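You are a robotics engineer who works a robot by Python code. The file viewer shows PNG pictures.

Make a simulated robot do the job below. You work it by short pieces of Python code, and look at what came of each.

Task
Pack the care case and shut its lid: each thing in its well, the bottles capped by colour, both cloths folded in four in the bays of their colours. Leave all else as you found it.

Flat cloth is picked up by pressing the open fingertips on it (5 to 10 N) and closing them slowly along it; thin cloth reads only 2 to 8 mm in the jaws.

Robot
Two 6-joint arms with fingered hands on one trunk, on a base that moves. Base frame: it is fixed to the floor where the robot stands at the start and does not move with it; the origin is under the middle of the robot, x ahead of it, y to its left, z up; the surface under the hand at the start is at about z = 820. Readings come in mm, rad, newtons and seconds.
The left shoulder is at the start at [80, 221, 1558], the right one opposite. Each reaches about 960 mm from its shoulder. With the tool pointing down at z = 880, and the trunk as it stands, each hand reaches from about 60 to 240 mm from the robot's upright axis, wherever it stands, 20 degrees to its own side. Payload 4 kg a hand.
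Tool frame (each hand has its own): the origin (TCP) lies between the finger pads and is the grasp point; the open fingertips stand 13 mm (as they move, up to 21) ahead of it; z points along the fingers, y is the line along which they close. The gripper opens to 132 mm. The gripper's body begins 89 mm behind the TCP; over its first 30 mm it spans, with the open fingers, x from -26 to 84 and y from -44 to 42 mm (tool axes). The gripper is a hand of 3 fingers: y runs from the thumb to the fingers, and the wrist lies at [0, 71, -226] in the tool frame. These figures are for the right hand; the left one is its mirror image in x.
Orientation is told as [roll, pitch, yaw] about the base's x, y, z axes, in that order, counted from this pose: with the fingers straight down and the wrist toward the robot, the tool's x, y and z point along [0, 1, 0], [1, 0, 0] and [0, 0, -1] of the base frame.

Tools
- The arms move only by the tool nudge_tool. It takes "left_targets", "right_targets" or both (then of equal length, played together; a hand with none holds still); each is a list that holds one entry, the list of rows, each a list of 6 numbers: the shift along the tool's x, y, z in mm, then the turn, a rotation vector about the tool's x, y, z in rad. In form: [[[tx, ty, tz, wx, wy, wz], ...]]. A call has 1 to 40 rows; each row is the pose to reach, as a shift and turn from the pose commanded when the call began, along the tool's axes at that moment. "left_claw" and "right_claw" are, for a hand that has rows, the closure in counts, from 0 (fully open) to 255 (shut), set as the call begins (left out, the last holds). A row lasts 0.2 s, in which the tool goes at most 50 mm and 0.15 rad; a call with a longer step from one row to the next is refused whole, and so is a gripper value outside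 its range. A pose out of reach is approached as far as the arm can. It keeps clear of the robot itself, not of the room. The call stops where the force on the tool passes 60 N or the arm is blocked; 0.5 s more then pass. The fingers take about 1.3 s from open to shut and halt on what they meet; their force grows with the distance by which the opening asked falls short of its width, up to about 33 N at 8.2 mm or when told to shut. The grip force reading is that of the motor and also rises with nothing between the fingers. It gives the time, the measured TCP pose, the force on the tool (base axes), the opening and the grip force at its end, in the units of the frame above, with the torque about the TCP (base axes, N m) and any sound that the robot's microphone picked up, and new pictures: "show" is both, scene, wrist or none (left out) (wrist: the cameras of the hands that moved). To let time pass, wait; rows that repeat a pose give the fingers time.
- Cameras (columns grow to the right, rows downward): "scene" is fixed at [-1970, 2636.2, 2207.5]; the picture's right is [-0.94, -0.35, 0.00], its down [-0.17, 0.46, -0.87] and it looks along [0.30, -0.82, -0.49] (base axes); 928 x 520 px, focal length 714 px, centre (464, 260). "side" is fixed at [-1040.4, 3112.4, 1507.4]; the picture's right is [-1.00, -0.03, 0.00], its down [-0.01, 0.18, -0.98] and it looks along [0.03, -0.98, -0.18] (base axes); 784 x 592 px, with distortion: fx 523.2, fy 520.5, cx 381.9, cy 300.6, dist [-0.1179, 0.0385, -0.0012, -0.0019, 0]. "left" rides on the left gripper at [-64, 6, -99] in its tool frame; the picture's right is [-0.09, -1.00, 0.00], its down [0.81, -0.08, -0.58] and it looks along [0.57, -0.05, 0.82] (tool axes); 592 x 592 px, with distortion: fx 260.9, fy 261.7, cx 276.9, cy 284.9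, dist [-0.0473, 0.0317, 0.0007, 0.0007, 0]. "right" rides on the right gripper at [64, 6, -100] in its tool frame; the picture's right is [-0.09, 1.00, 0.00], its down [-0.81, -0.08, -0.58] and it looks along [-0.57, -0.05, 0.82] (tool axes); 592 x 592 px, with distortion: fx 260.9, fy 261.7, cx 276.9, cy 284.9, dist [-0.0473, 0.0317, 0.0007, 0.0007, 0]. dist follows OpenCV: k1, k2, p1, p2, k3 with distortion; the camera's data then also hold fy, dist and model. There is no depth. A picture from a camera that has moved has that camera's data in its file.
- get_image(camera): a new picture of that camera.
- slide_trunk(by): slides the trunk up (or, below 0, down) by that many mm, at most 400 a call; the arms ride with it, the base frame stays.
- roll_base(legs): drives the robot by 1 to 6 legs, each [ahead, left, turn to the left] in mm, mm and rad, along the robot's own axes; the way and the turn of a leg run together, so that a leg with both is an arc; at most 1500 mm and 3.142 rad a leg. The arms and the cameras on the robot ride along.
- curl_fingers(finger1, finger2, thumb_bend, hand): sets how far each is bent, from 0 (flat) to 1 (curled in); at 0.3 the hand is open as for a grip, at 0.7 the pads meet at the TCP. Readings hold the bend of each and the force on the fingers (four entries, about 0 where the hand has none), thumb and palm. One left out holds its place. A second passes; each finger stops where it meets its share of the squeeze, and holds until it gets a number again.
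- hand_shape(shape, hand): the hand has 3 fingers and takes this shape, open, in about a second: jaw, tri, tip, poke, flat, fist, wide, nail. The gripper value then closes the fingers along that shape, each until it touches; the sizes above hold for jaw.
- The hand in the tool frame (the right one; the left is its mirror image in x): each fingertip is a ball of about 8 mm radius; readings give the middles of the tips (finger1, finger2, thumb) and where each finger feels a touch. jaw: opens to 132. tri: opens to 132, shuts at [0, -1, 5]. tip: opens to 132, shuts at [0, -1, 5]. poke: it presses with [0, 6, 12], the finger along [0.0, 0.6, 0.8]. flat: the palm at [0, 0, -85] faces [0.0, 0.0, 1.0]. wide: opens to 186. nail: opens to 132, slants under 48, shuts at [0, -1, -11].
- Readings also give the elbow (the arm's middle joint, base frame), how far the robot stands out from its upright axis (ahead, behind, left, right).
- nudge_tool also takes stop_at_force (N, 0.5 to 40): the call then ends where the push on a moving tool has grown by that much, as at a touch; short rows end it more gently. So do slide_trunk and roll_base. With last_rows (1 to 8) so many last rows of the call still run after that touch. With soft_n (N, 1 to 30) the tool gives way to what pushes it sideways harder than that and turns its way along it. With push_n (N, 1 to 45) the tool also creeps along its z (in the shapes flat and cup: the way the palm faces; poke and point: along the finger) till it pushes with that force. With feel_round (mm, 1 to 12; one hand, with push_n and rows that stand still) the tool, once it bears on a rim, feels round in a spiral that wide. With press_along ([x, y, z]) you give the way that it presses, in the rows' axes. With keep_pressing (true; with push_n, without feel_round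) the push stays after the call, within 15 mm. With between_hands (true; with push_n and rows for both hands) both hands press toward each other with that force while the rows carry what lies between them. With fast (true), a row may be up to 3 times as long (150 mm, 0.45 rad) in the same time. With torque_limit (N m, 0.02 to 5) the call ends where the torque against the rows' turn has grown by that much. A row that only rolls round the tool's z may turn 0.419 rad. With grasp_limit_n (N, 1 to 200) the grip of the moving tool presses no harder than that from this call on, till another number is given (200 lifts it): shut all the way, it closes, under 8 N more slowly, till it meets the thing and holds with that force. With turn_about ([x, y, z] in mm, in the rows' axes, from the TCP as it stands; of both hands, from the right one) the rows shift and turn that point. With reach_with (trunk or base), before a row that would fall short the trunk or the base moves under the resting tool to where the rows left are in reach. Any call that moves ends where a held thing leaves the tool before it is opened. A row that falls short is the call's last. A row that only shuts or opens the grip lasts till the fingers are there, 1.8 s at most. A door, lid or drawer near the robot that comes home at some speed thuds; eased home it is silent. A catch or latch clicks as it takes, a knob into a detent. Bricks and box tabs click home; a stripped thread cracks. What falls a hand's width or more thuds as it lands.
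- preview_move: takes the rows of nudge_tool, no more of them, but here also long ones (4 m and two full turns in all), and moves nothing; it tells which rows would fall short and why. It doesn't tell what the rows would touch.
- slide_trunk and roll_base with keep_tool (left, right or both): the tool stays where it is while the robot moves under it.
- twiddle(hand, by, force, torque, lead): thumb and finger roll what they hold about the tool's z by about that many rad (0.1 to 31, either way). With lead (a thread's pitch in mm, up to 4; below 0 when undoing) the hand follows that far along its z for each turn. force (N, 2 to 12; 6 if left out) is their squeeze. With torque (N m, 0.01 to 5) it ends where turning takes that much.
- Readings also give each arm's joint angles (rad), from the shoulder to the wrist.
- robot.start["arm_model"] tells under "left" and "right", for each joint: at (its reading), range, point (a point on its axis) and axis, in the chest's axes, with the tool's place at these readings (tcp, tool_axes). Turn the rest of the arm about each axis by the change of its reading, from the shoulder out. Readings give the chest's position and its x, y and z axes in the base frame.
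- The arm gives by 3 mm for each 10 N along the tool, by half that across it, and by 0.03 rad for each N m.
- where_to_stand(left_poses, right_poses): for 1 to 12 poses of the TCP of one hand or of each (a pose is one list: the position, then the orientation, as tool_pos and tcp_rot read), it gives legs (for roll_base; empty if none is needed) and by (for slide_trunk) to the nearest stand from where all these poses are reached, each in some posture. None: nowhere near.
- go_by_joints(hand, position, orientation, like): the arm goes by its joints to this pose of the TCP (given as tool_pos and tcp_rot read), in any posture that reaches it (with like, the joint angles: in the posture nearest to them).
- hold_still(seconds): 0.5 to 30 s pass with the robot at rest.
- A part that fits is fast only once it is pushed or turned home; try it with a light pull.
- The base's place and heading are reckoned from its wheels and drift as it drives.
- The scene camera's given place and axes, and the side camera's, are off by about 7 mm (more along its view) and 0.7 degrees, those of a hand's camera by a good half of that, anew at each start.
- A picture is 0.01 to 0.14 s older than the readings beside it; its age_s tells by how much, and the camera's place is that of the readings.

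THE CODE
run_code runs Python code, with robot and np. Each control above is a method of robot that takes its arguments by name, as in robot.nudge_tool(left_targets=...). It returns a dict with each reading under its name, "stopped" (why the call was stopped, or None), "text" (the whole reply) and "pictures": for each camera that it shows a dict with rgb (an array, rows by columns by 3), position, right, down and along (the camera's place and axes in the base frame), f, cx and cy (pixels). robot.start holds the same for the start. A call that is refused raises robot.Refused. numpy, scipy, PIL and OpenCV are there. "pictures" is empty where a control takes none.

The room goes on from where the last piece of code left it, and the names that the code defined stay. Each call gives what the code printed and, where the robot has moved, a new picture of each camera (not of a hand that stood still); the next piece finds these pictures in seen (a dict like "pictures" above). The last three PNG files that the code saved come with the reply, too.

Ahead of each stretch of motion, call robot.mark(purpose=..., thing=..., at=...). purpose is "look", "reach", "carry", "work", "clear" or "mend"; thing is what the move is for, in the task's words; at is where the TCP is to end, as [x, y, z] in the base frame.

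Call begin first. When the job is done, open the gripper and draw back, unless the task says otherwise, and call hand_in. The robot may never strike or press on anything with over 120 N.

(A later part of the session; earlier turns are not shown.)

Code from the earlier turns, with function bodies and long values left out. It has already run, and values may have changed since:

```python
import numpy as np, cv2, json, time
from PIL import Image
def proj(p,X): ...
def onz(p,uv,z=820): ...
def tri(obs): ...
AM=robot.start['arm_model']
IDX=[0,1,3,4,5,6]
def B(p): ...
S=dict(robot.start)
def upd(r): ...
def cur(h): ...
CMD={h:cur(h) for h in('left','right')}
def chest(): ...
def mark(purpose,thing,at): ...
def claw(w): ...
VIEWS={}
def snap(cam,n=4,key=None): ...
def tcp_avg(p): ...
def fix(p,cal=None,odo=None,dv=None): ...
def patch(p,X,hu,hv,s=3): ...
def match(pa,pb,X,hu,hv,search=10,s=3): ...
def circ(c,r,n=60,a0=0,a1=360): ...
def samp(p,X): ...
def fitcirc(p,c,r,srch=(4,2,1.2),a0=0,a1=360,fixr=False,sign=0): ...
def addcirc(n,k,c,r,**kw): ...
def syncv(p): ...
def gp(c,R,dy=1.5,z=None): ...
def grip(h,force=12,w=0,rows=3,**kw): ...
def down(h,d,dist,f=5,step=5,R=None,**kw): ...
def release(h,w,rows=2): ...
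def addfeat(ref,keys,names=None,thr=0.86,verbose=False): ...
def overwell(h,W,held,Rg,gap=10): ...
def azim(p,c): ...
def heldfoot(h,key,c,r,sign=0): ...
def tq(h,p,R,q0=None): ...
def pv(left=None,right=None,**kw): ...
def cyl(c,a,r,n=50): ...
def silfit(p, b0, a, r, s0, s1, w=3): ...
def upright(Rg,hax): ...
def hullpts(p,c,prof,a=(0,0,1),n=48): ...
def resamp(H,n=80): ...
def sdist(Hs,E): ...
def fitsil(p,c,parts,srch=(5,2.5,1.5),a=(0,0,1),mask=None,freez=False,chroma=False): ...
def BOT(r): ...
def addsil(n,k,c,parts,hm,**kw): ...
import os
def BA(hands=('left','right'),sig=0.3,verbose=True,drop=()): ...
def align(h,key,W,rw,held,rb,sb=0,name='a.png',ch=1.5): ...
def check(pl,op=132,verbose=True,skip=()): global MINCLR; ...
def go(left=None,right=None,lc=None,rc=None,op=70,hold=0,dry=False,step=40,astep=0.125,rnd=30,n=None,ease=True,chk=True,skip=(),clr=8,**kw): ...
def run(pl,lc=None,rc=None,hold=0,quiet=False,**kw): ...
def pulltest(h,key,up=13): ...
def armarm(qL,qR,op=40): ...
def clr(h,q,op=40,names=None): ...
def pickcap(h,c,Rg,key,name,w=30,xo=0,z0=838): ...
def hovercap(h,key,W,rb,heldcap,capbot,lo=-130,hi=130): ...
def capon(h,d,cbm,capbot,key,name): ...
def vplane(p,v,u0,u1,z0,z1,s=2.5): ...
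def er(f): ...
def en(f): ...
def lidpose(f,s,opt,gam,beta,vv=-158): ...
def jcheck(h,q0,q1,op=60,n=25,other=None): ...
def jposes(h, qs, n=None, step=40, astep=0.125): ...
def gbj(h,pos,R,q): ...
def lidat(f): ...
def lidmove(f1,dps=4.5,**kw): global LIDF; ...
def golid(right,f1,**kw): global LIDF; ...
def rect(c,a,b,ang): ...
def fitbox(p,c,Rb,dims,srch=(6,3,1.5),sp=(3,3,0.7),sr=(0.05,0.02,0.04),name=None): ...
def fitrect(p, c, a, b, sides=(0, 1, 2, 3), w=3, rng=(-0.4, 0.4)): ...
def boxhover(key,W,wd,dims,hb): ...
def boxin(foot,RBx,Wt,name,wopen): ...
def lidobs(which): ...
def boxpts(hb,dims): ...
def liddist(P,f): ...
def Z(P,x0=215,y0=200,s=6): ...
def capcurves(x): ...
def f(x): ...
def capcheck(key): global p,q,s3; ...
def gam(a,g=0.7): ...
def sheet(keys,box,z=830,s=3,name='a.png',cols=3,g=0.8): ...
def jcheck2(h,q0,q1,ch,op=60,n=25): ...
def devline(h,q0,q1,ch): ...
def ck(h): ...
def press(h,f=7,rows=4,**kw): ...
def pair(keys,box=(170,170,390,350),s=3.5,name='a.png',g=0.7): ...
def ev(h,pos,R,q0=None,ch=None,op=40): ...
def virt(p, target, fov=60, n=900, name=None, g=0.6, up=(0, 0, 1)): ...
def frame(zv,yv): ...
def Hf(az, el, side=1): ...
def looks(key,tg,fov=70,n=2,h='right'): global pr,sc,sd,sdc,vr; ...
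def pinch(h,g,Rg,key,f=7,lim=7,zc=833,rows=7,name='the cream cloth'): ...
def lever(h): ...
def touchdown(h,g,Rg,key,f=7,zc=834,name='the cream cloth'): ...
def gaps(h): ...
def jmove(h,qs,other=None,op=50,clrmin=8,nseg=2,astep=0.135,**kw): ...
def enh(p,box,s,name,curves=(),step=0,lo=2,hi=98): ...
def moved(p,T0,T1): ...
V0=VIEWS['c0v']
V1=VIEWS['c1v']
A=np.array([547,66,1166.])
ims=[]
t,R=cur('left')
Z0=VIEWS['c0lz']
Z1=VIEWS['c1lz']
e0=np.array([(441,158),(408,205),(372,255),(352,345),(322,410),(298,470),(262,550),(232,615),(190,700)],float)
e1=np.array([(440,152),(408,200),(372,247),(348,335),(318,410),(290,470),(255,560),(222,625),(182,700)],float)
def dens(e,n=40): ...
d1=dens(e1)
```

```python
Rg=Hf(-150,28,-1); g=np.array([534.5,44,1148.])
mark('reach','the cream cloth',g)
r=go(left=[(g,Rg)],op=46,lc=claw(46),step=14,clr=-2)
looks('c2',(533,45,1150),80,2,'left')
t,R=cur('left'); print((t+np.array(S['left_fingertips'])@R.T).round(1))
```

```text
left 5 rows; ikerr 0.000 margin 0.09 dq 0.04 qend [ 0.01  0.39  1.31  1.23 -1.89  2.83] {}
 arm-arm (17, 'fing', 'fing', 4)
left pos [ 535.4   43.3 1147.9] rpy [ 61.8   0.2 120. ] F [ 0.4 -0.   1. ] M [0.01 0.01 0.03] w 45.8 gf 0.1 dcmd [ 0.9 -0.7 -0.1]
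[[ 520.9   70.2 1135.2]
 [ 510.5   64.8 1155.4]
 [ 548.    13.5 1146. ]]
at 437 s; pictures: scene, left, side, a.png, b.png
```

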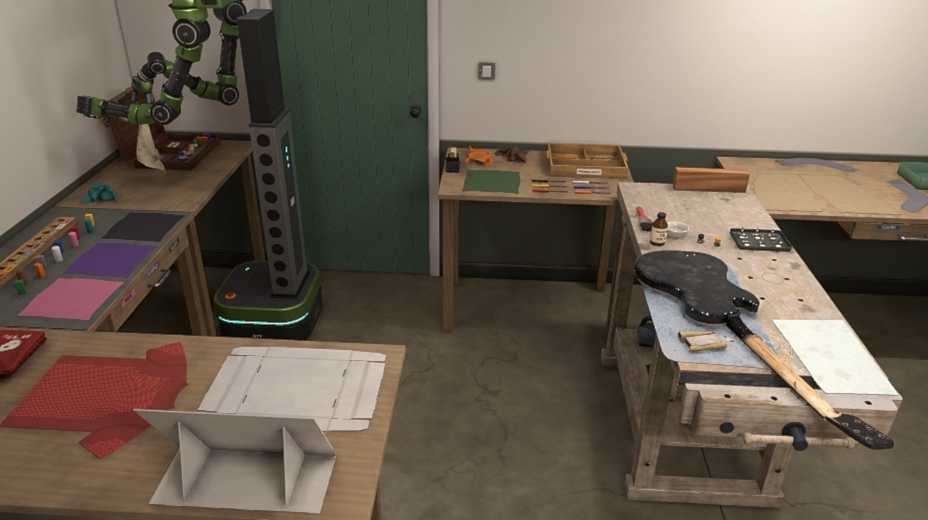

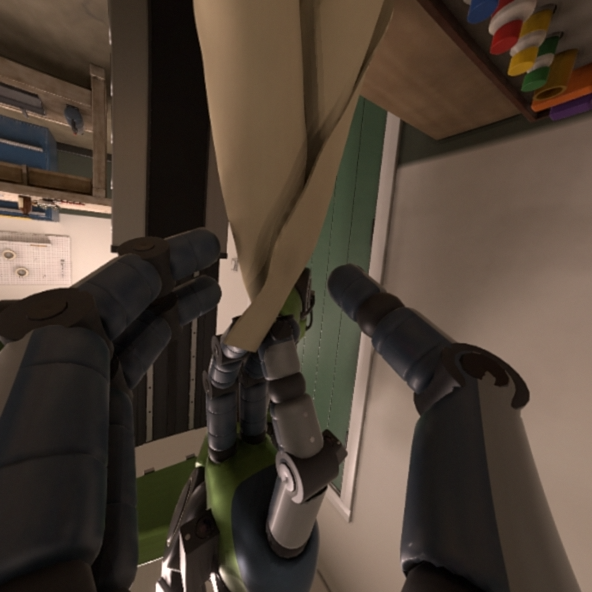

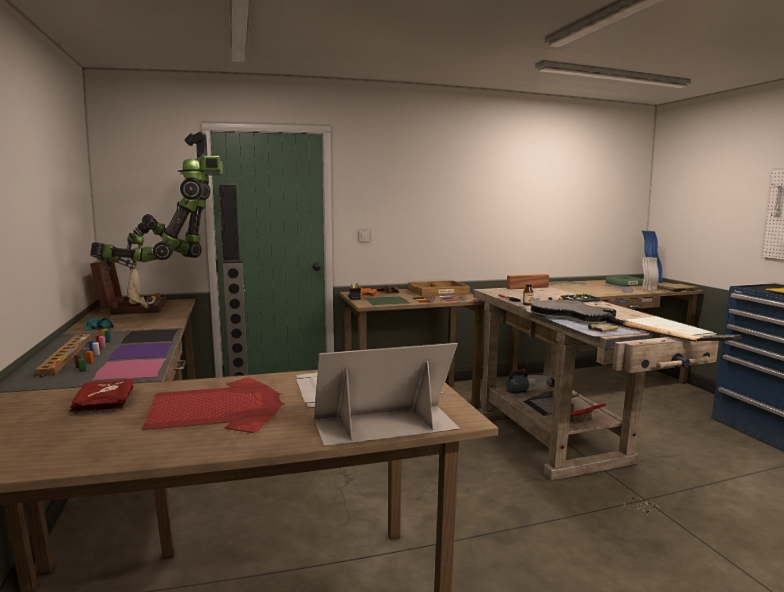

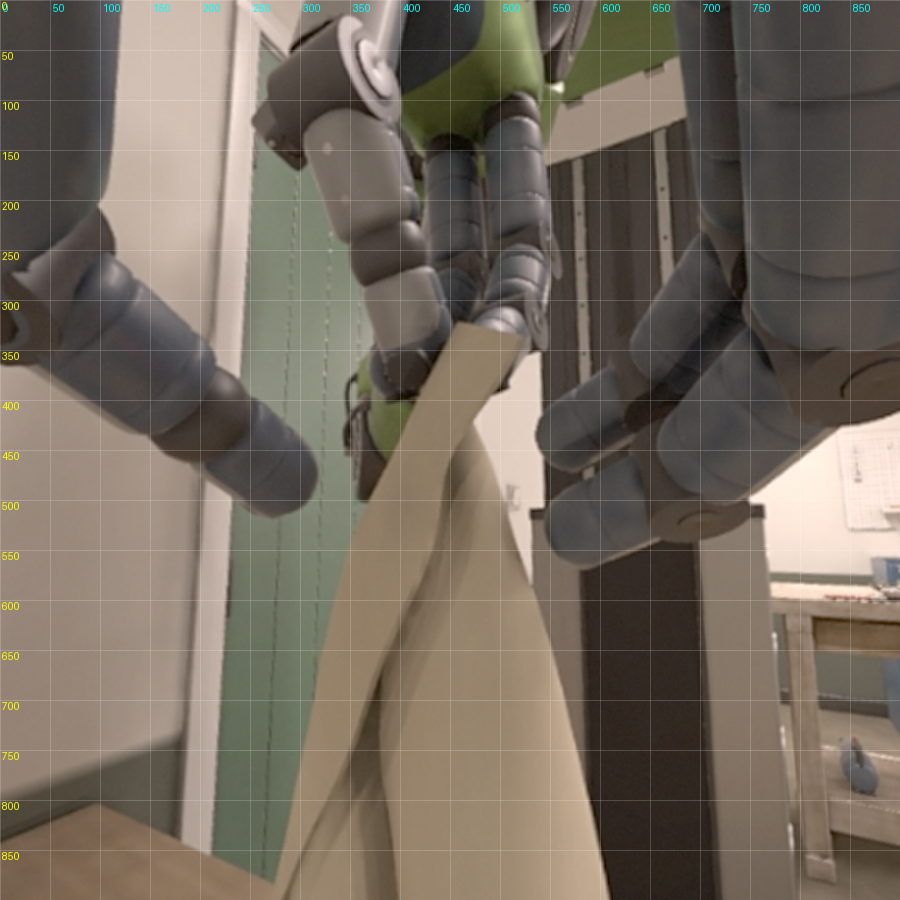

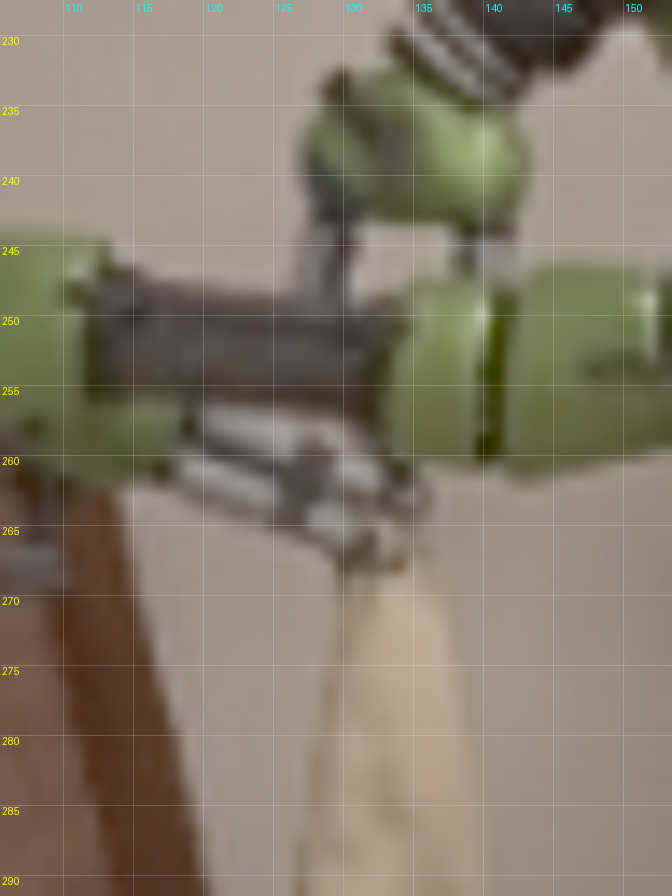

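```python
V2=VIEWS['c2v']; t,R=cur('left')
for a,b,c in[((441,158),(440,152),(523,335)),((348,147),(357,127),(456,322)),((372,255),(372,247),(471,420))]:
    X,res=tri([(Z0,np.array(a)),(Z1,np.array(b)),(V2,np.array(c))]); print(X.round(1),res,(R.T@(X-t)).round(1))
e2=np.array([(523,335),(497,378),(471,420),(447,470),(441,530),(412,600),(380,675),(360,725),(320,800),(280,880)],float)
d2=dens(e2)
for a in e0:
    best=min(((np.abs(np.array(tri([(Z0,a),(V2,b)])[1])).sum(),i) for i,b in enumerate(d2)))
    X=tri([(Z0,a),(V2,d2[best[1]])])[0]; print(a,d2[best[1]].round(),X.round(1),round(best[0],1),(R.T@(X-t)).round(1))
```

```text
[ 545.6   66.7 1166.1] [[1.0, -0.9], [-2.9, 0.1], [1.9, 0.8]] [  6.3  15.1 -26.7]
[ 525.4   42.8 1179.8] [[1.2, -2.1], [-3.4, -0.1], [2.0, 2.0]] [32.4  4.4 -7.3]
[ 529.3   48.3 1155.3] [[-1.6, -3.8], [-0.2, -2.8], [1.9, 6.1]] [ 7.8  7.4 -1. ]
[441. 158.] [521. 338.] [ 548.6   67.2 1164.7] 0.2 [  3.8  14.1 -28.5]
[408. 205.] [489. 391.] [ 547.    60.6 1157.2] 0.0 [ -0.7   9.2 -20.9]
[372. 255.] [462. 439.] [ 540.8   52.1 1150.6] 0.2 [-1.9  4.9 -9.3]
[352. 345.] [438. 537.] [ 545.    49.5 1132.7] 0.4 [-18.7   0.6  -2.8]
[322. 410.] [411. 602.] [ 544.8   43.8 1121.3] 0.4 [-27.4  -4.1   5.2]
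[298. 470.] [381. 673.] [ 550.    41.3 1110.1] 0.4 [-38.8  -8.9   7.7]
[262. 550.] [335. 772.] [ 556.5   37.6 1096.2] 0.0 [-52.8 -15.4  10.9]
[232. 615.] [284. 872.] [ 565.1   36.2 1085.8] 0.0 [-65.2 -20.8   9.9]
[190. 700.] [281. 878.] [ 550.    21.3 1072.4] 18.2 [-67.4 -26.1  34.3]
at 437 s; pictures: none, as the robot has not moved
```

```python
t,R=CMD['left']; g=t+R@np.array([3,3,1.])
mark('reach','the cream cloth',g)
r=run({'left':[(g,R)]*7},lc=255,grasp_limit_n=7)
print(gaps('left'),S['left_fingertips'],S['left_finger forces'])
looks('c3',(533,45,1150),70,2,'left')
```

```text
left pos [ 531.5   44.7 1150.8] rpy [ 61.8   0.2 120. ] F [-0.8  1.2  0.3] M [ 0.03 -0.01 -0.01] w 0.0 gf 0.1 dcmd [ 0.4 -0.7  0.6]
[15.7 16.9] [[-12.4, 7.1, 6.1], [12.1, 8.3, 6.2], [-0.2, -8.6, 3.3]] [0.1, 0.1, 0.0, 0.0, 0.0, 0.0]
at 441 s; pictures: scene, left, side, a.png, b.png
```

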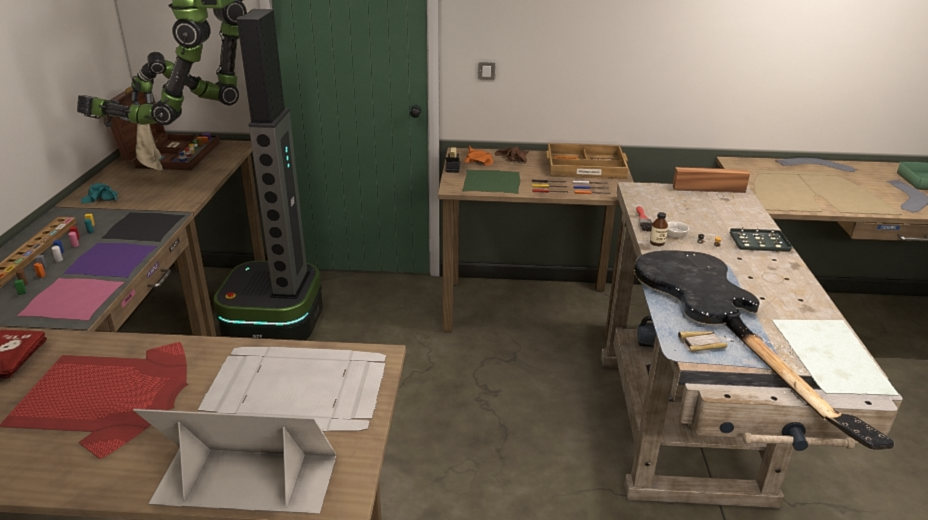

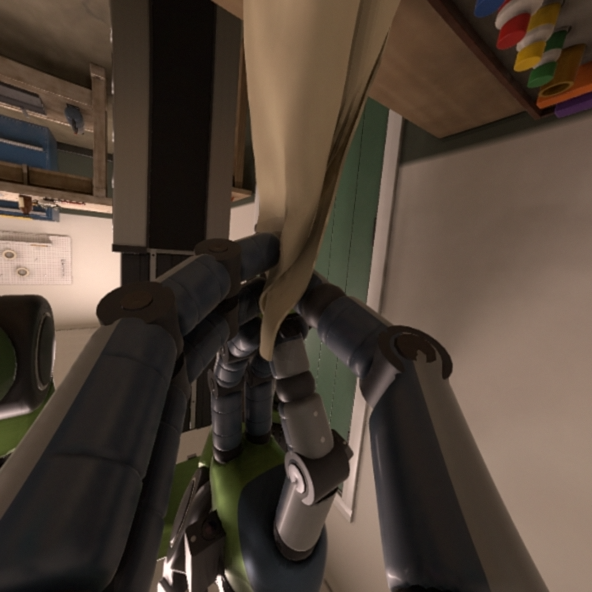

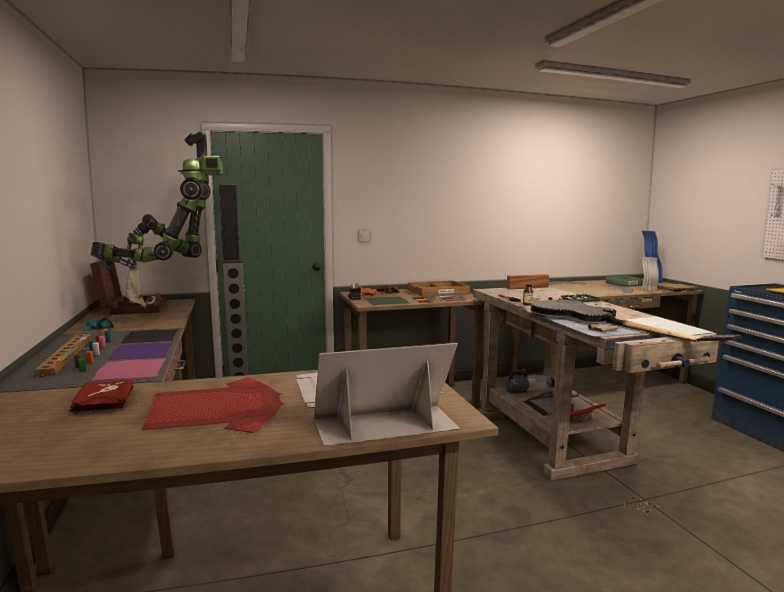

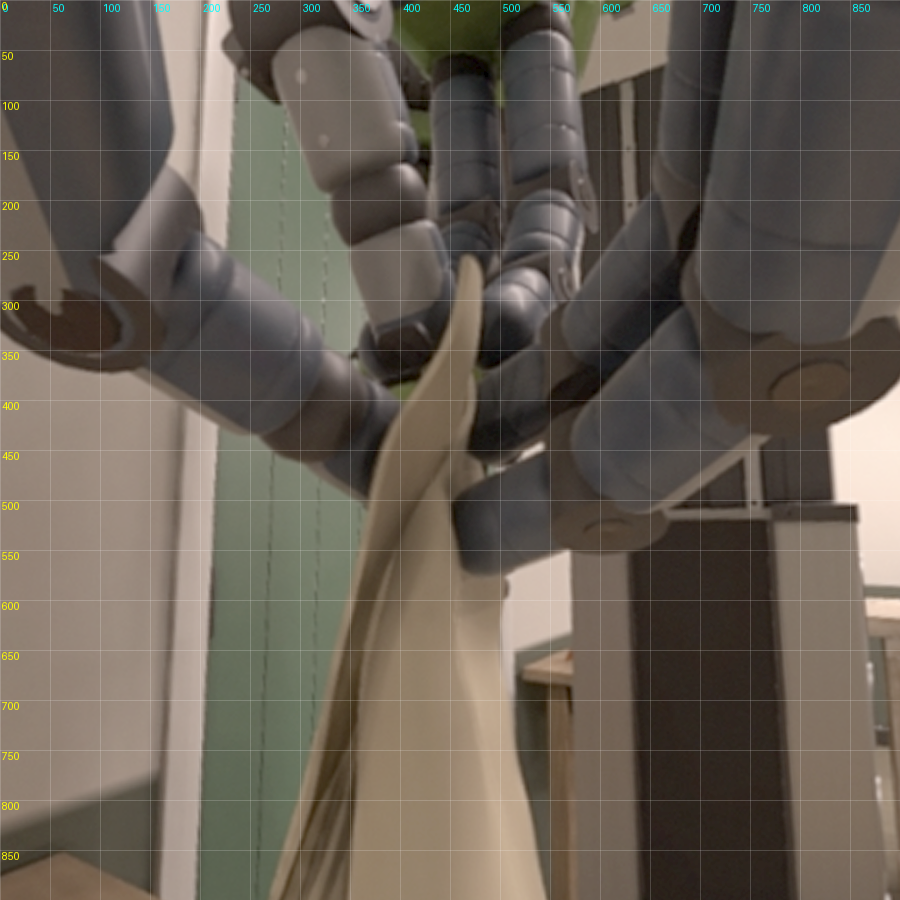

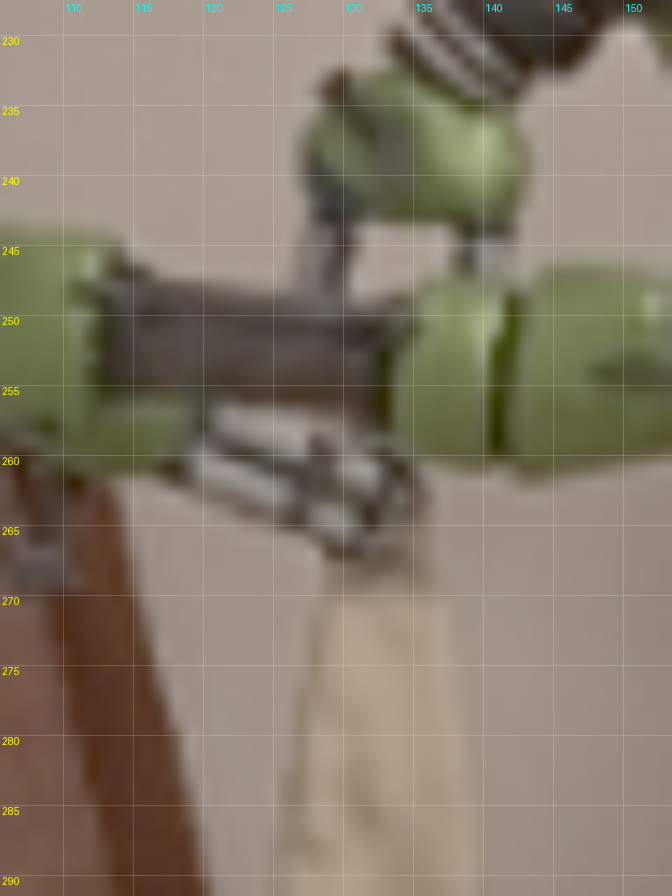

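```python
r=upd(robot.hold_still(seconds=0.5))
print(gaps('left'),S['left_fingertips'],S['left_finger forces'],S['left_grasp_force'])
print(gaps('right'),S['right_fingertips'],S['right_finger forces'],S['right_grasp_force'])
print([l for l in r['text'].split('\n') if 'left' in l])
```

```text
[13.8 15.6] [[-12.1, 5.0, 6.9], [12.2, 6.8, 8.1], [0.5, -8.8, 5.0]] [0.0, 0.1, 0.0, 0.0, 0.0, 0.0] 2.9
[ 7.4 11.3] [[12.0, 0.7, 5.2], [-12.4, 4.6, 6.7], [0.0, -6.7, 5.1]] [0.0, 0.1, 0.1, 0.1, 0.1, 0.0] 6.5
['left_tool_pos: [494.4, 199.9, 1150.9]', 'left_tcp_rot: [1.078, 0.003, 2.394]', 'left_wrist_force: [-1.0, 1.6, 0.0]', 'left_mean force: [-0.91, 0.86, -0.1]', 'left_moment: [-0.02, 0.01, -0.02]', 'left_gripper_width: 0.0', 'left_grasp_force: 2.9', 'left_shape: tip', 'left_bend: [0.7, 0.7, 0.7]', 'left_finger forces: [0.0, 0.1, 0.0, 0.0, 0.0, 0.0]', 'left_fingertips: [[-12.1, 5.0, 6.9], [12.2, 6.8, 8.1], [0.5, -8.8, 5.0]]', 'left_touch: [-, [19.5, 12.9, 1.1], -]', 'left_joint angles: [0.012, 0.365, 0.0, 1.367, 1.232, -1.904, 2.854]', 'left_elbow: [248.4, 289.3, 1241.1]', 'trunk travel left (down, up): [-831.0, 9.0]']
at 442 s; pictures: scene, side
```

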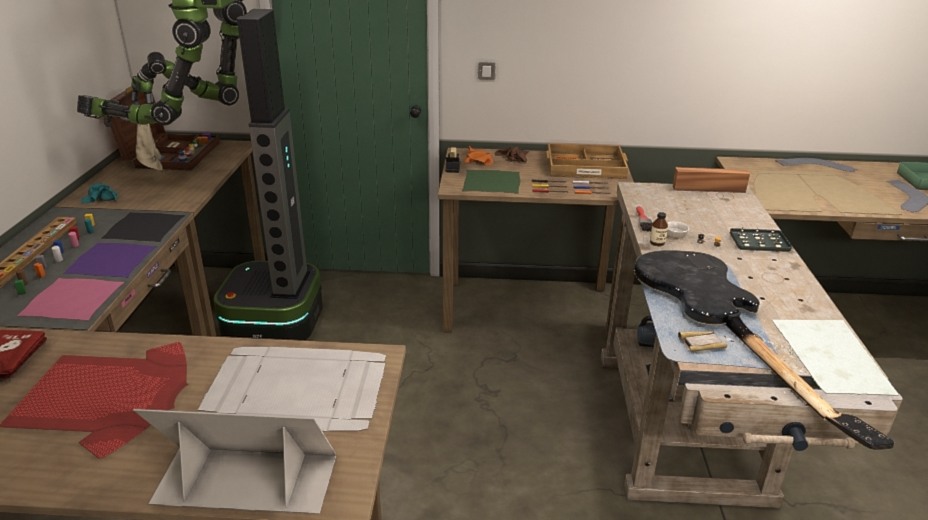

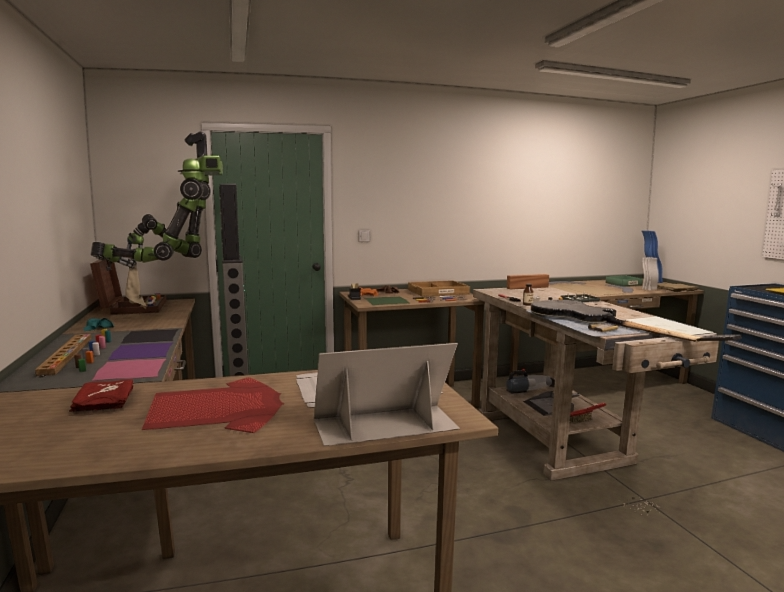

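```python
r=upd(robot.hold_still(seconds=1.0))
print(gaps('left'),S['left_fingertips'],S['left_finger forces'],S['left_grasp_force'],S['left_touch'],S['left_mean force'],S['right_mean force'])
looks('c4',(533,45,1150),70,2,'left')
```

```text
[13.8 15.6] [[-12.1, 5.0, 6.9], [12.2, 6.8, 8.1], [0.5, -8.8, 5.0]] [0.0, 0.0, 0.0, 0.0, 0.0, 0.1] 3.5 [None, [19.5, 13.0, 0.9], None] [-1.47, 1.08, 0.01] [1.3, -1.16, -0.26]
at 443 s; pictures: scene, side, a.png, b.png
```

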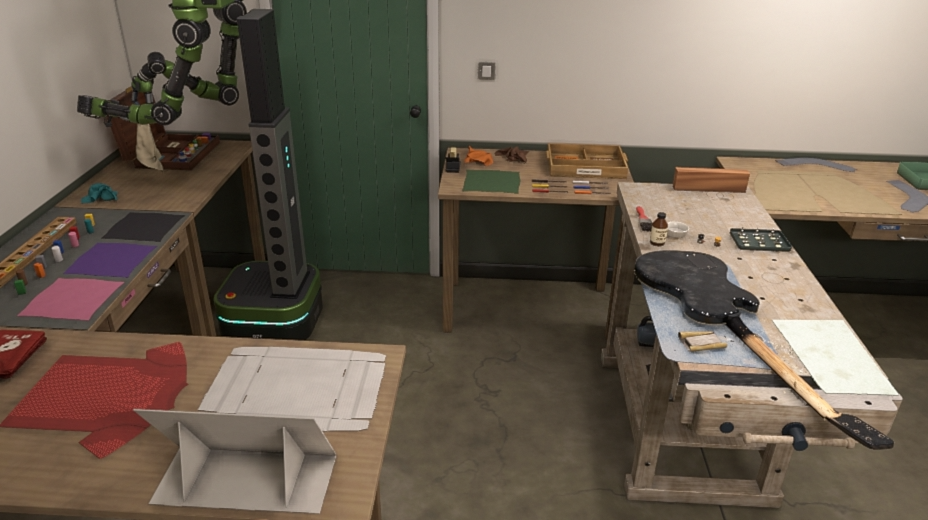

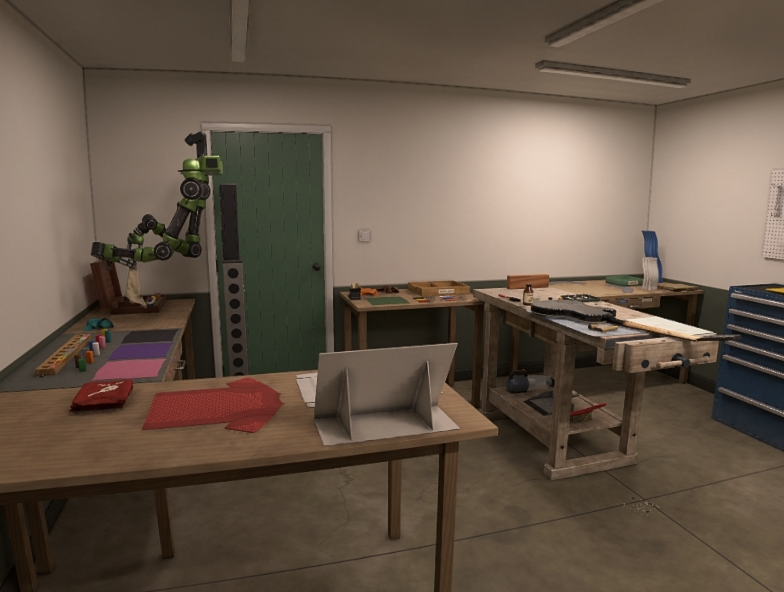

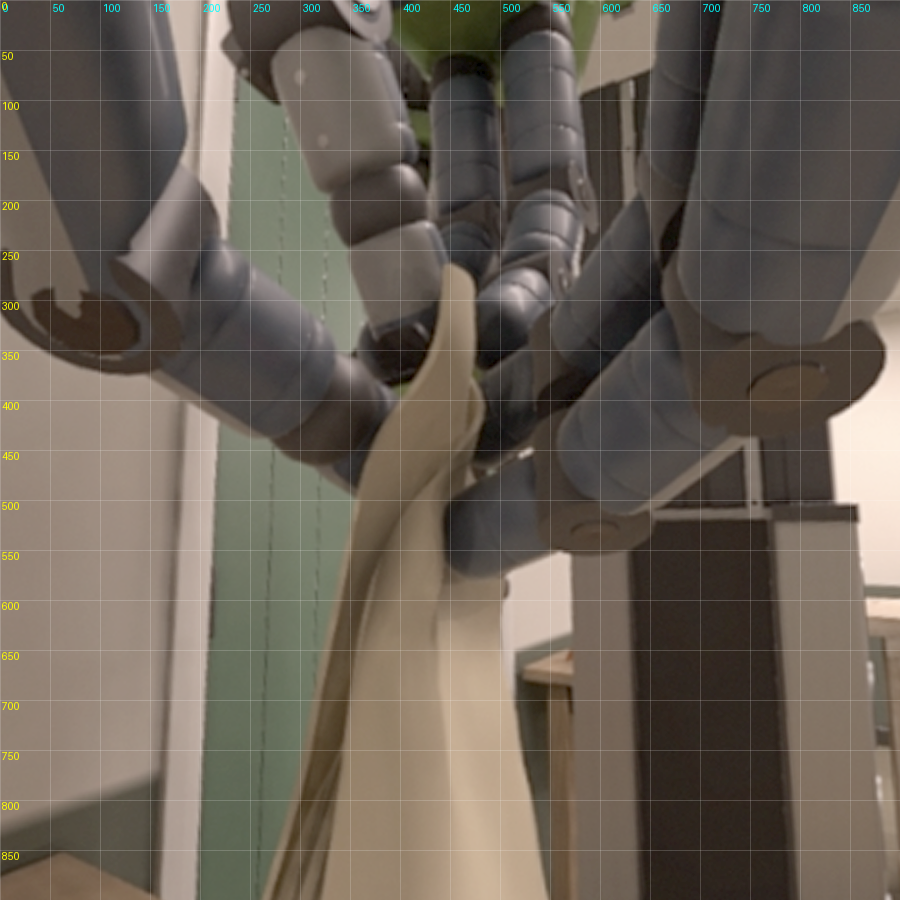

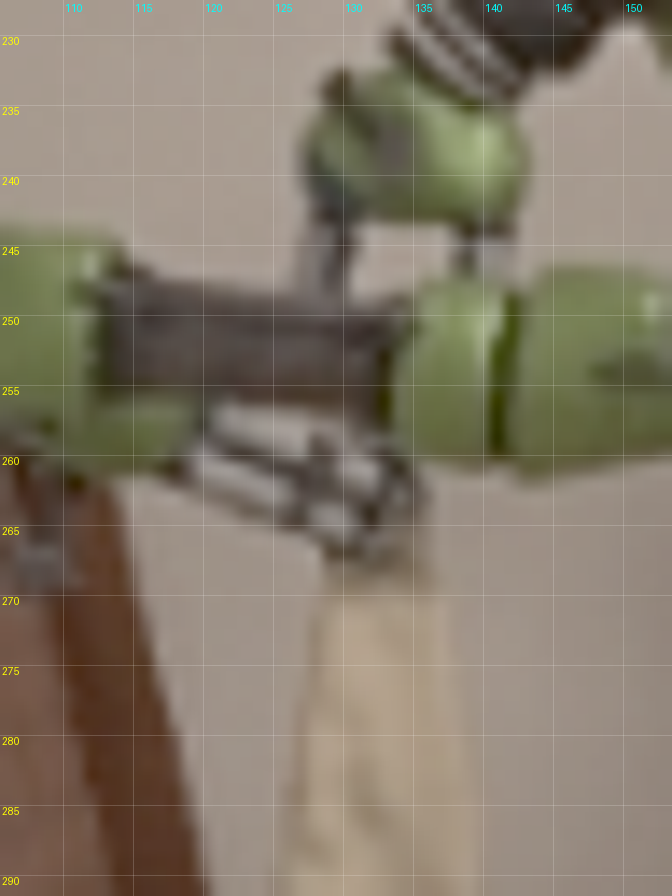

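```python
def fmap(h,pos,azs,els,side,ch=None,q0=None):
    print(h,pos)
    for el in els:
        row=[]
        for az in azs:
            q,e,m,c=ev(h,pos,Hf(az,el,side),q0=q0,ch=ch)
            row.append('%4d:%s'%(az,('%.2f'%m+('*' if c and min(c.values())<8 else ' ')) if e<0.005 else ' --  '))
        print(' el',el,' '.join(row))
c0=chest(); chL=(c0[0]+[0,0,-200],c0[1])
fmap('left',(560,70,1220),(-160,-150,-135,-120,-105),(15,30,45,60),-1)
fmap('left',(540,150,1120),(-160,-150,-135,-120,-105),(30,45,60,80),-1)
fmap('left',(560,160,850),(-160,-150,-135,-120,-105,-95),(45,60,75,90),-1,ch=chL)
fmap('left',(380,160,850),(-160,-150,-135,-120,-105,-95),(45,60,75,90),-1,ch=chL)
fmap('right',(550,-20,1000),(30,45,60,75,90),(0,15,30,45),1)
fmap('right',(500,-80,850),(45,60,75,90),(45,60,75,90),1,ch=chL)
fmap('right',(330,-80,850),(45,60,75,90),(45,60,75,90),1,ch=chL)
```

```text
left (560, 70, 1220)
 el 15 -160: --   -150: --   -135: --   -120: --   -105: --  
 el 30 -160: --   -150:0.02  -135: --   -120: --   -105: --  
 el 45 -160: --   -150:0.03  -135: --   -120: --   -105: --  
 el 60 -160: --   -150:0.04  -135:0.03  -120: --   -105: --  
left (540, 150, 1120)
 el 30 -160: --   -150: --   -135:0.12  -120:0.11  -105:0.00 
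 el 45 -160: --   -150:0.01  -135:0.16  -120:0.14  -105:0.00 
 el 60 -160: --   -150:0.07  -135:0.21  -120:0.18  -105:0.00 
 el 80 -160:0.11  -150:0.20  -135:0.34  -120:0.25  -105:0.01 
left (560, 160, 850)
 el 45 -160:0.04* -150:0.12* -135:0.27* -120:0.33* -105:0.18   -95:0.07 
 el 60 -160:0.10  -150:0.19  -135:0.34  -120:0.35  -105:0.15   -95:0.00 
 el 75 -160:0.20  -150:0.30  -135:0.45  -120:0.36  -105:0.12   -95: --  
 el 90 -160:0.36  -150:0.47  -135:0.61  -120:0.36  -105:0.06   -95: --  
left (380, 160, 850)
 el 45 -160: --   -150: --   -135:0.10  -120:0.25  -105:0.33   -95:0.29 
 el 60 -160: --   -150:0.08  -135:0.23  -120:0.39  -105:0.34   -95:0.24 
 el 75 -160:0.14  -150:0.25  -135:0.33  -120:0.29  -105:0.25   -95:0.05 
 el 90 -160:0.27  -150:0.25  -135:0.23  -120:0.21  -105:0.00   -95: --  
right (550, -20, 1000)
 el 0   30:0.95    45:0.48    60:0.94    75: --     90: --  
 el 15   30:0.88    45:0.84    60:0.86    75: --     90: --  
 el 30   30:0.89    45:0.84    60:0.85    75:0.05    90: --  
 el 45   30:0.81    45:0.77    60:0.77    75:0.58    90:0.04 
right (500, -80, 850)
 el 45   45:0.47*   60:0.48*   75:0.36*   90: --  
 el 60   45:0.45    60:0.45*   75:0.47*   90:0.17*
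 el 75   45:0.52    60:0.49    75:0.48    90:0.31 
 el 90   45:0.29    60:0.45    75:0.56    90:0.37 
right (330, -80, 850)
 el 45   45:0.32    60:0.29    75:0.30    90: --  
 el 60   45:0.26    60:0.23    75:0.22    90:0.23 
 el 75   45:0.27    60:0.24    75:0.21    90:0.21 
 el 90   45:0.06    60:0.24    75:0.28    90:0.25
at 443 s; pictures: none, as the robot has not moved
```

```python
t,R=CMD['right']
mark('clear','the cream cloth',t+[-12,-25,30])
release('right',22,3)
Rv=Hf(50,24,1); pv=np.array([450,-128,1000.])
mark('reach','the cream cloth',pv)
r=go(right=[(t+[-8,-16,22],R),(np.array([470,-70,1170.]),Hf(72,62,1)),(pv,Rv)],op=40,rc=claw(24),clr=-3)
print(gaps('left'),S['left_grasp_force'])
looks('c5',(525,10,1020),90,2,'right')
```

```text
right 13 rows; ikerr 0.710 margin 0.00 dq 0.98 qend [ 0.16 -0.62  1.81  1.73 -0.28 -3.  ] {}
 arm-arm (18, 'fing', 'fing', 0)
NOT RUN: ik
[13.8 14.3] 4.8
at 446 s; pictures: scene, right, side, a.png, b.png
```

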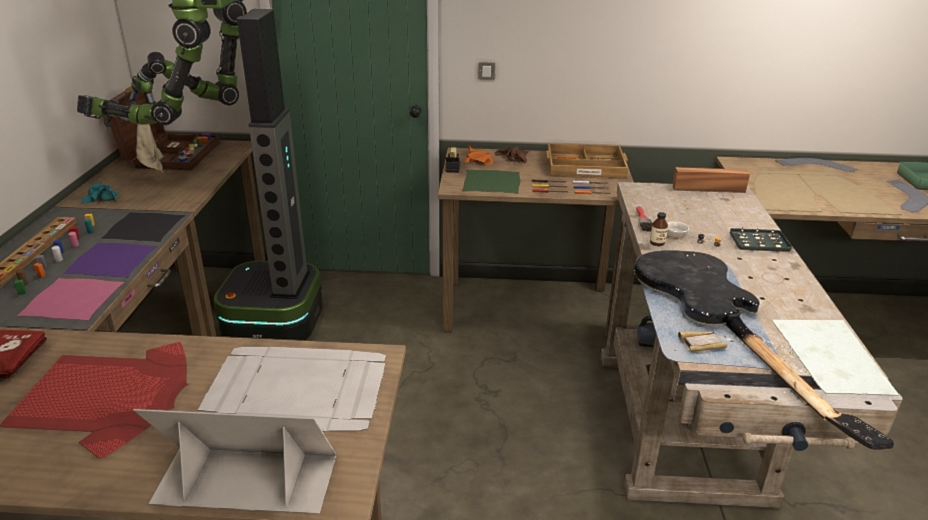

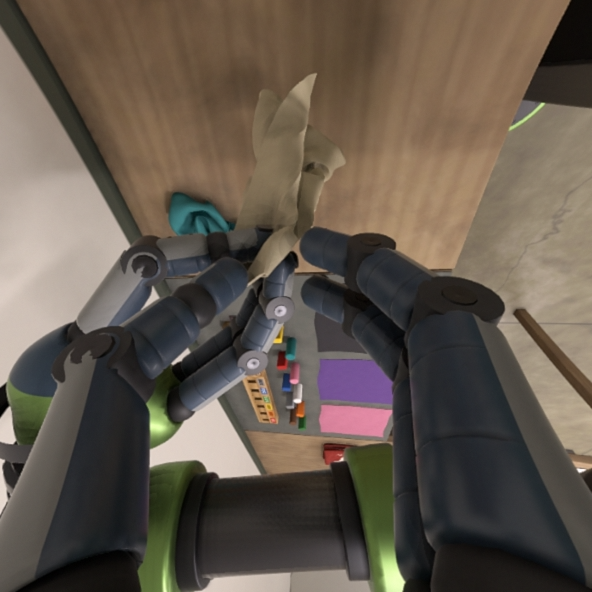

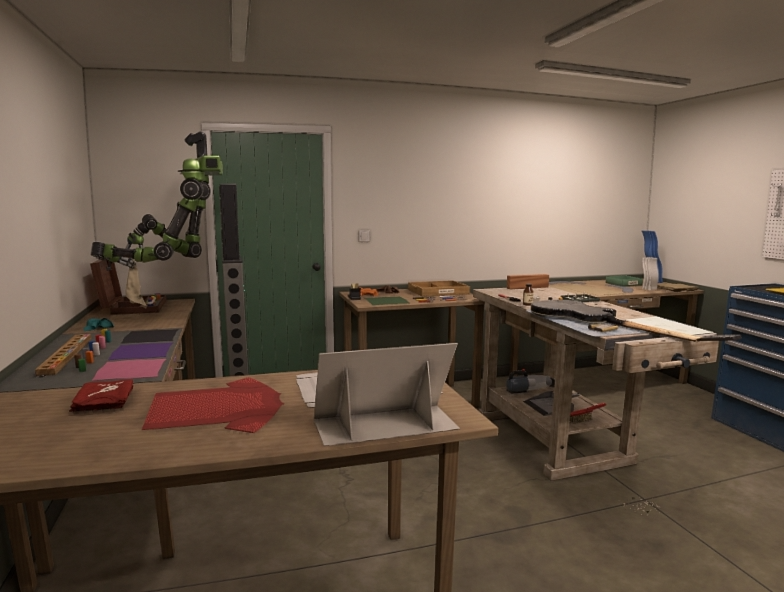

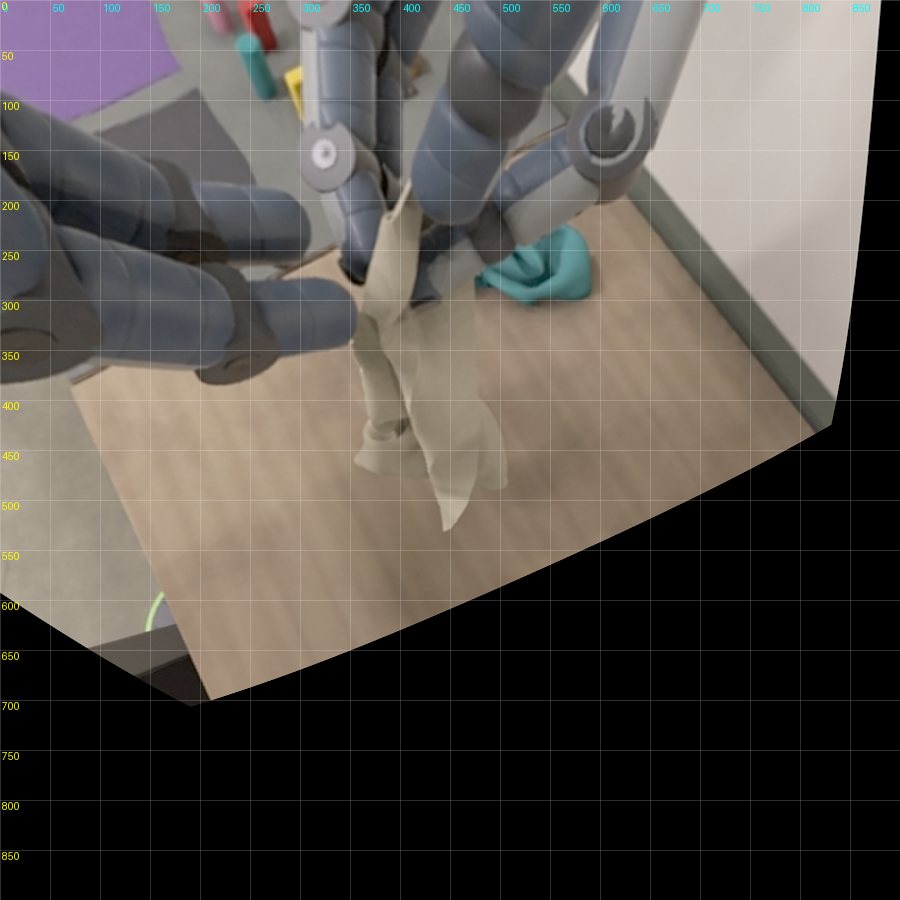

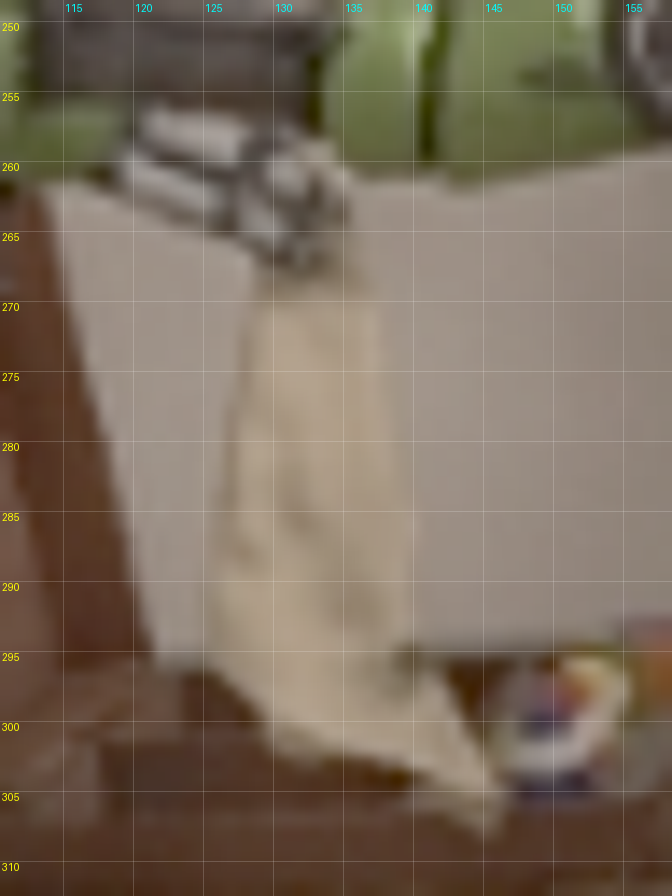

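```python
print(AM['right']['range'])
print('now',np.array(S['right_joint angles'])[IDX])
for pos in [(450,-128,1000),(520,-50,950)]:
  for az in (30,45,60,75):
    for el in (15,30,45,60):
        q,e,m,c=ev('right',pos,Hf(az,el,1)); print(pos,az,el,q[IDX].round(2),round(e,3),m,c)
```

```text
[[-1.8675, 1.8675], [-1.15192, 2.16421], [0.0, 0.0], [0.03491, 2.56563], [-2.86234, 2.86234], [-2.00713, 2.00713], [-3.00197, 3.00197]]
now [-0.77  0.11  2.14 -0.5  -1.56 -2.49]
(450, -128, 1000) 30 15 [-0.71 -0.62  1.71 -1.7  -0.89  0.28] 0.0 0.54 {}
(450, -128, 1000) 30 30 [-0.68 -0.63  1.9  -1.31 -0.86 -0.28] 0.0 0.52 {}
(450, -128, 1000) 30 45 [-0.64 -0.58  2.02 -0.98 -1.01 -0.79] 0.0 0.55 {}
(450, -128, 1000) 30 60 [-0.62 -0.47  2.06 -0.79 -1.26 -1.16] 0.0 0.5 {}
(450, -128, 1000) 45 15 [-0.1  -0.62  1.71  0.09  0.28 -1.82] 0.0 0.53 {}
(450, -128, 1000) 45 30 [-0.22 -0.65  1.9  -1.17 -0.2  -0.69] 0.0 0.5 {}
(450, -128, 1000) 45 45 [-0.35 -0.61  2.03 -0.7  -0.58 -1.28] 0.0 0.53 {}
(450, -128, 1000) 45 60 [-0.46 -0.52  2.09 -0.63 -0.97 -1.51] 0.0 0.48 {}
(450, -128, 1000) 60 15 [ 0.42 -0.49  1.63  1.75 -0.75 -3.  ] 0.766 0.0 {}
(450, -128, 1000) 60 30 [ 0.16 -0.58  1.87  1.23 -0.44 -3.  ] 0.311 0.0 {}
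(450, -128, 1000) 60 45 [-0.07 -0.58  2.02  0.22 -0.45 -2.4 ] 0.0 0.55 {}
(450, -128, 1000) 60 60 [-0.28 -0.52  2.09 -0.28 -0.76 -2.03] 0.0 0.48 {}
(450, -128, 1000) 75 15 [ 0.46 -0.36  1.56  1.56 -1.03 -3.  ] 0.652 0.0 {}
(450, -128, 1000) 75 30 [ 0.33 -0.45  1.8   1.23 -0.85 -3.  ] 0.454 0.0 {}
(450, -128, 1000) 75 45 [ 0.11 -0.49  1.97  0.75 -0.71 -3.  ] 0.088 0.0 {}
(450, -128, 1000) 75 60 [-0.11 -0.48  2.06  0.18 -0.76 -2.65] 0.0 0.35 {}
(520, -50, 950) 30 15 [-0.78 -0.3   1.36 -1.69 -0.95  0.31] 0.0 0.85 {}
(520, -50, 950) 30 30 [-0.75 -0.33  1.56 -1.32 -0.93 -0.23] 0.0 0.83 {}
(520, -50, 950) 30 45 [-0.72 -0.28  1.68 -1.01 -1.05 -0.7 ] 0.0 0.87 {}
(520, -50, 950) 30 60 [-0.69 -0.18  1.7  -0.82 -1.26 -1.05] 0.0 0.75 {}
(520, -50, 950) 45 15 [-0.49 -0.34  1.39 -2.18 -0.5   0.59] 0.0 0.68 {'case': 32, 'bottles': 28}
(520, -50, 950) 45 30 [-0.52 -0.37  1.59 -1.37 -0.47 -0.37] 0.0 0.78 {}
(520, -50, 950) 45 45 [-0.56 -0.33  1.71 -0.89 -0.7  -1.01] 0.0 0.82 {}
(520, -50, 950) 45 60 [-0.59 -0.23  1.74 -0.72 -1.   -1.33] 0.0 0.82 {}
(520, -50, 950) 60 15 [-0.19 -0.3   1.36 -0.44  0.34 -1.35] 0.0 0.85 {'case': 28, 'bottles': 0}
(520, -50, 950) 60 30 [-0.27 -0.34  1.58  0.2  -0.06 -2.13] 0.0 0.81 {'bottles': 27}
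(520, -50, 950) 60 45 [-0.37 -0.32  1.71 -0.4  -0.43 -1.67] 0.0 0.83 {}
(520, -50, 950) 60 60 [-0.47 -0.25  1.75 -0.49 -0.78 -1.73] 0.0 0.81 {}
(520, -50, 950) 75 15 [ 0.11 -0.13  1.17  1.89 -0.73 -3.  ] 0.934 0.0 {'bottles': 15}
(520, -50, 950) 75 30 [-0.06 -0.25  1.51  1.31 -0.46 -3.  ] 0.426 0.0 {'bottles': 33}
(520, -50, 950) 75 45 [-0.21 -0.27  1.67  0.45 -0.45 -2.68] 0.0 0.32 {}
(520, -50, 950) 75 60 [-0.36 -0.23  1.74 -0.09 -0.67 -2.28] 0.0 0.72 {}
at 446 s; pictures: none, as the robot has not moved
```

```python
T5=fix(VIEWS['c5r'])
for z in (960,930,900): print(z,onz(T5,(316,74),z))
t,R=CMD['right']
Y=np.array(onz(T5,(316,74),928)).ravel()
Rv=Hf(36,28,1); pv=Y-Rv[:,2]*75+[0,0,12]; print(pv)
mark('reach','the cream cloth',pv)
r=go(right=[(t+[-10,-18,20],R),(np.array([478,-55,1150.]),Hf(58,62,1)),(pv,Rv)],op=40,rc=claw(26),clr=-3)
if r:
    print(gaps('left'),S['left_grasp_force'])
    looks('c6',Y+[10,25,20],85,2,'right')
```

```text
960 [500.67 -26.94 960.  ]
930 [500.88 -26.26 930.  ]
900 [501.09 -25.58 900.  ]
[447.32 -65.14 975.21]
right 14 rows; ikerr 0.000 margin 0.20 dq 0.35 qend [-0.89 -0.53  1.75 -1.36 -0.94 -0.15] {}
 arm-arm (18, 'fing', 'fing', 0)
right pos [448.7 -64.1 976.6] rpy [-62.1  -0.1 125.8] F [-0.3 -0.2 -0.4] M [-0.01  0.    0.01] w 25.4 gf 0.0 dcmd [1.4 1.1 1.4]
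[13.8 14.3] 7.4
at 450 s; pictures: scene, right, side, a.png, b.png
```

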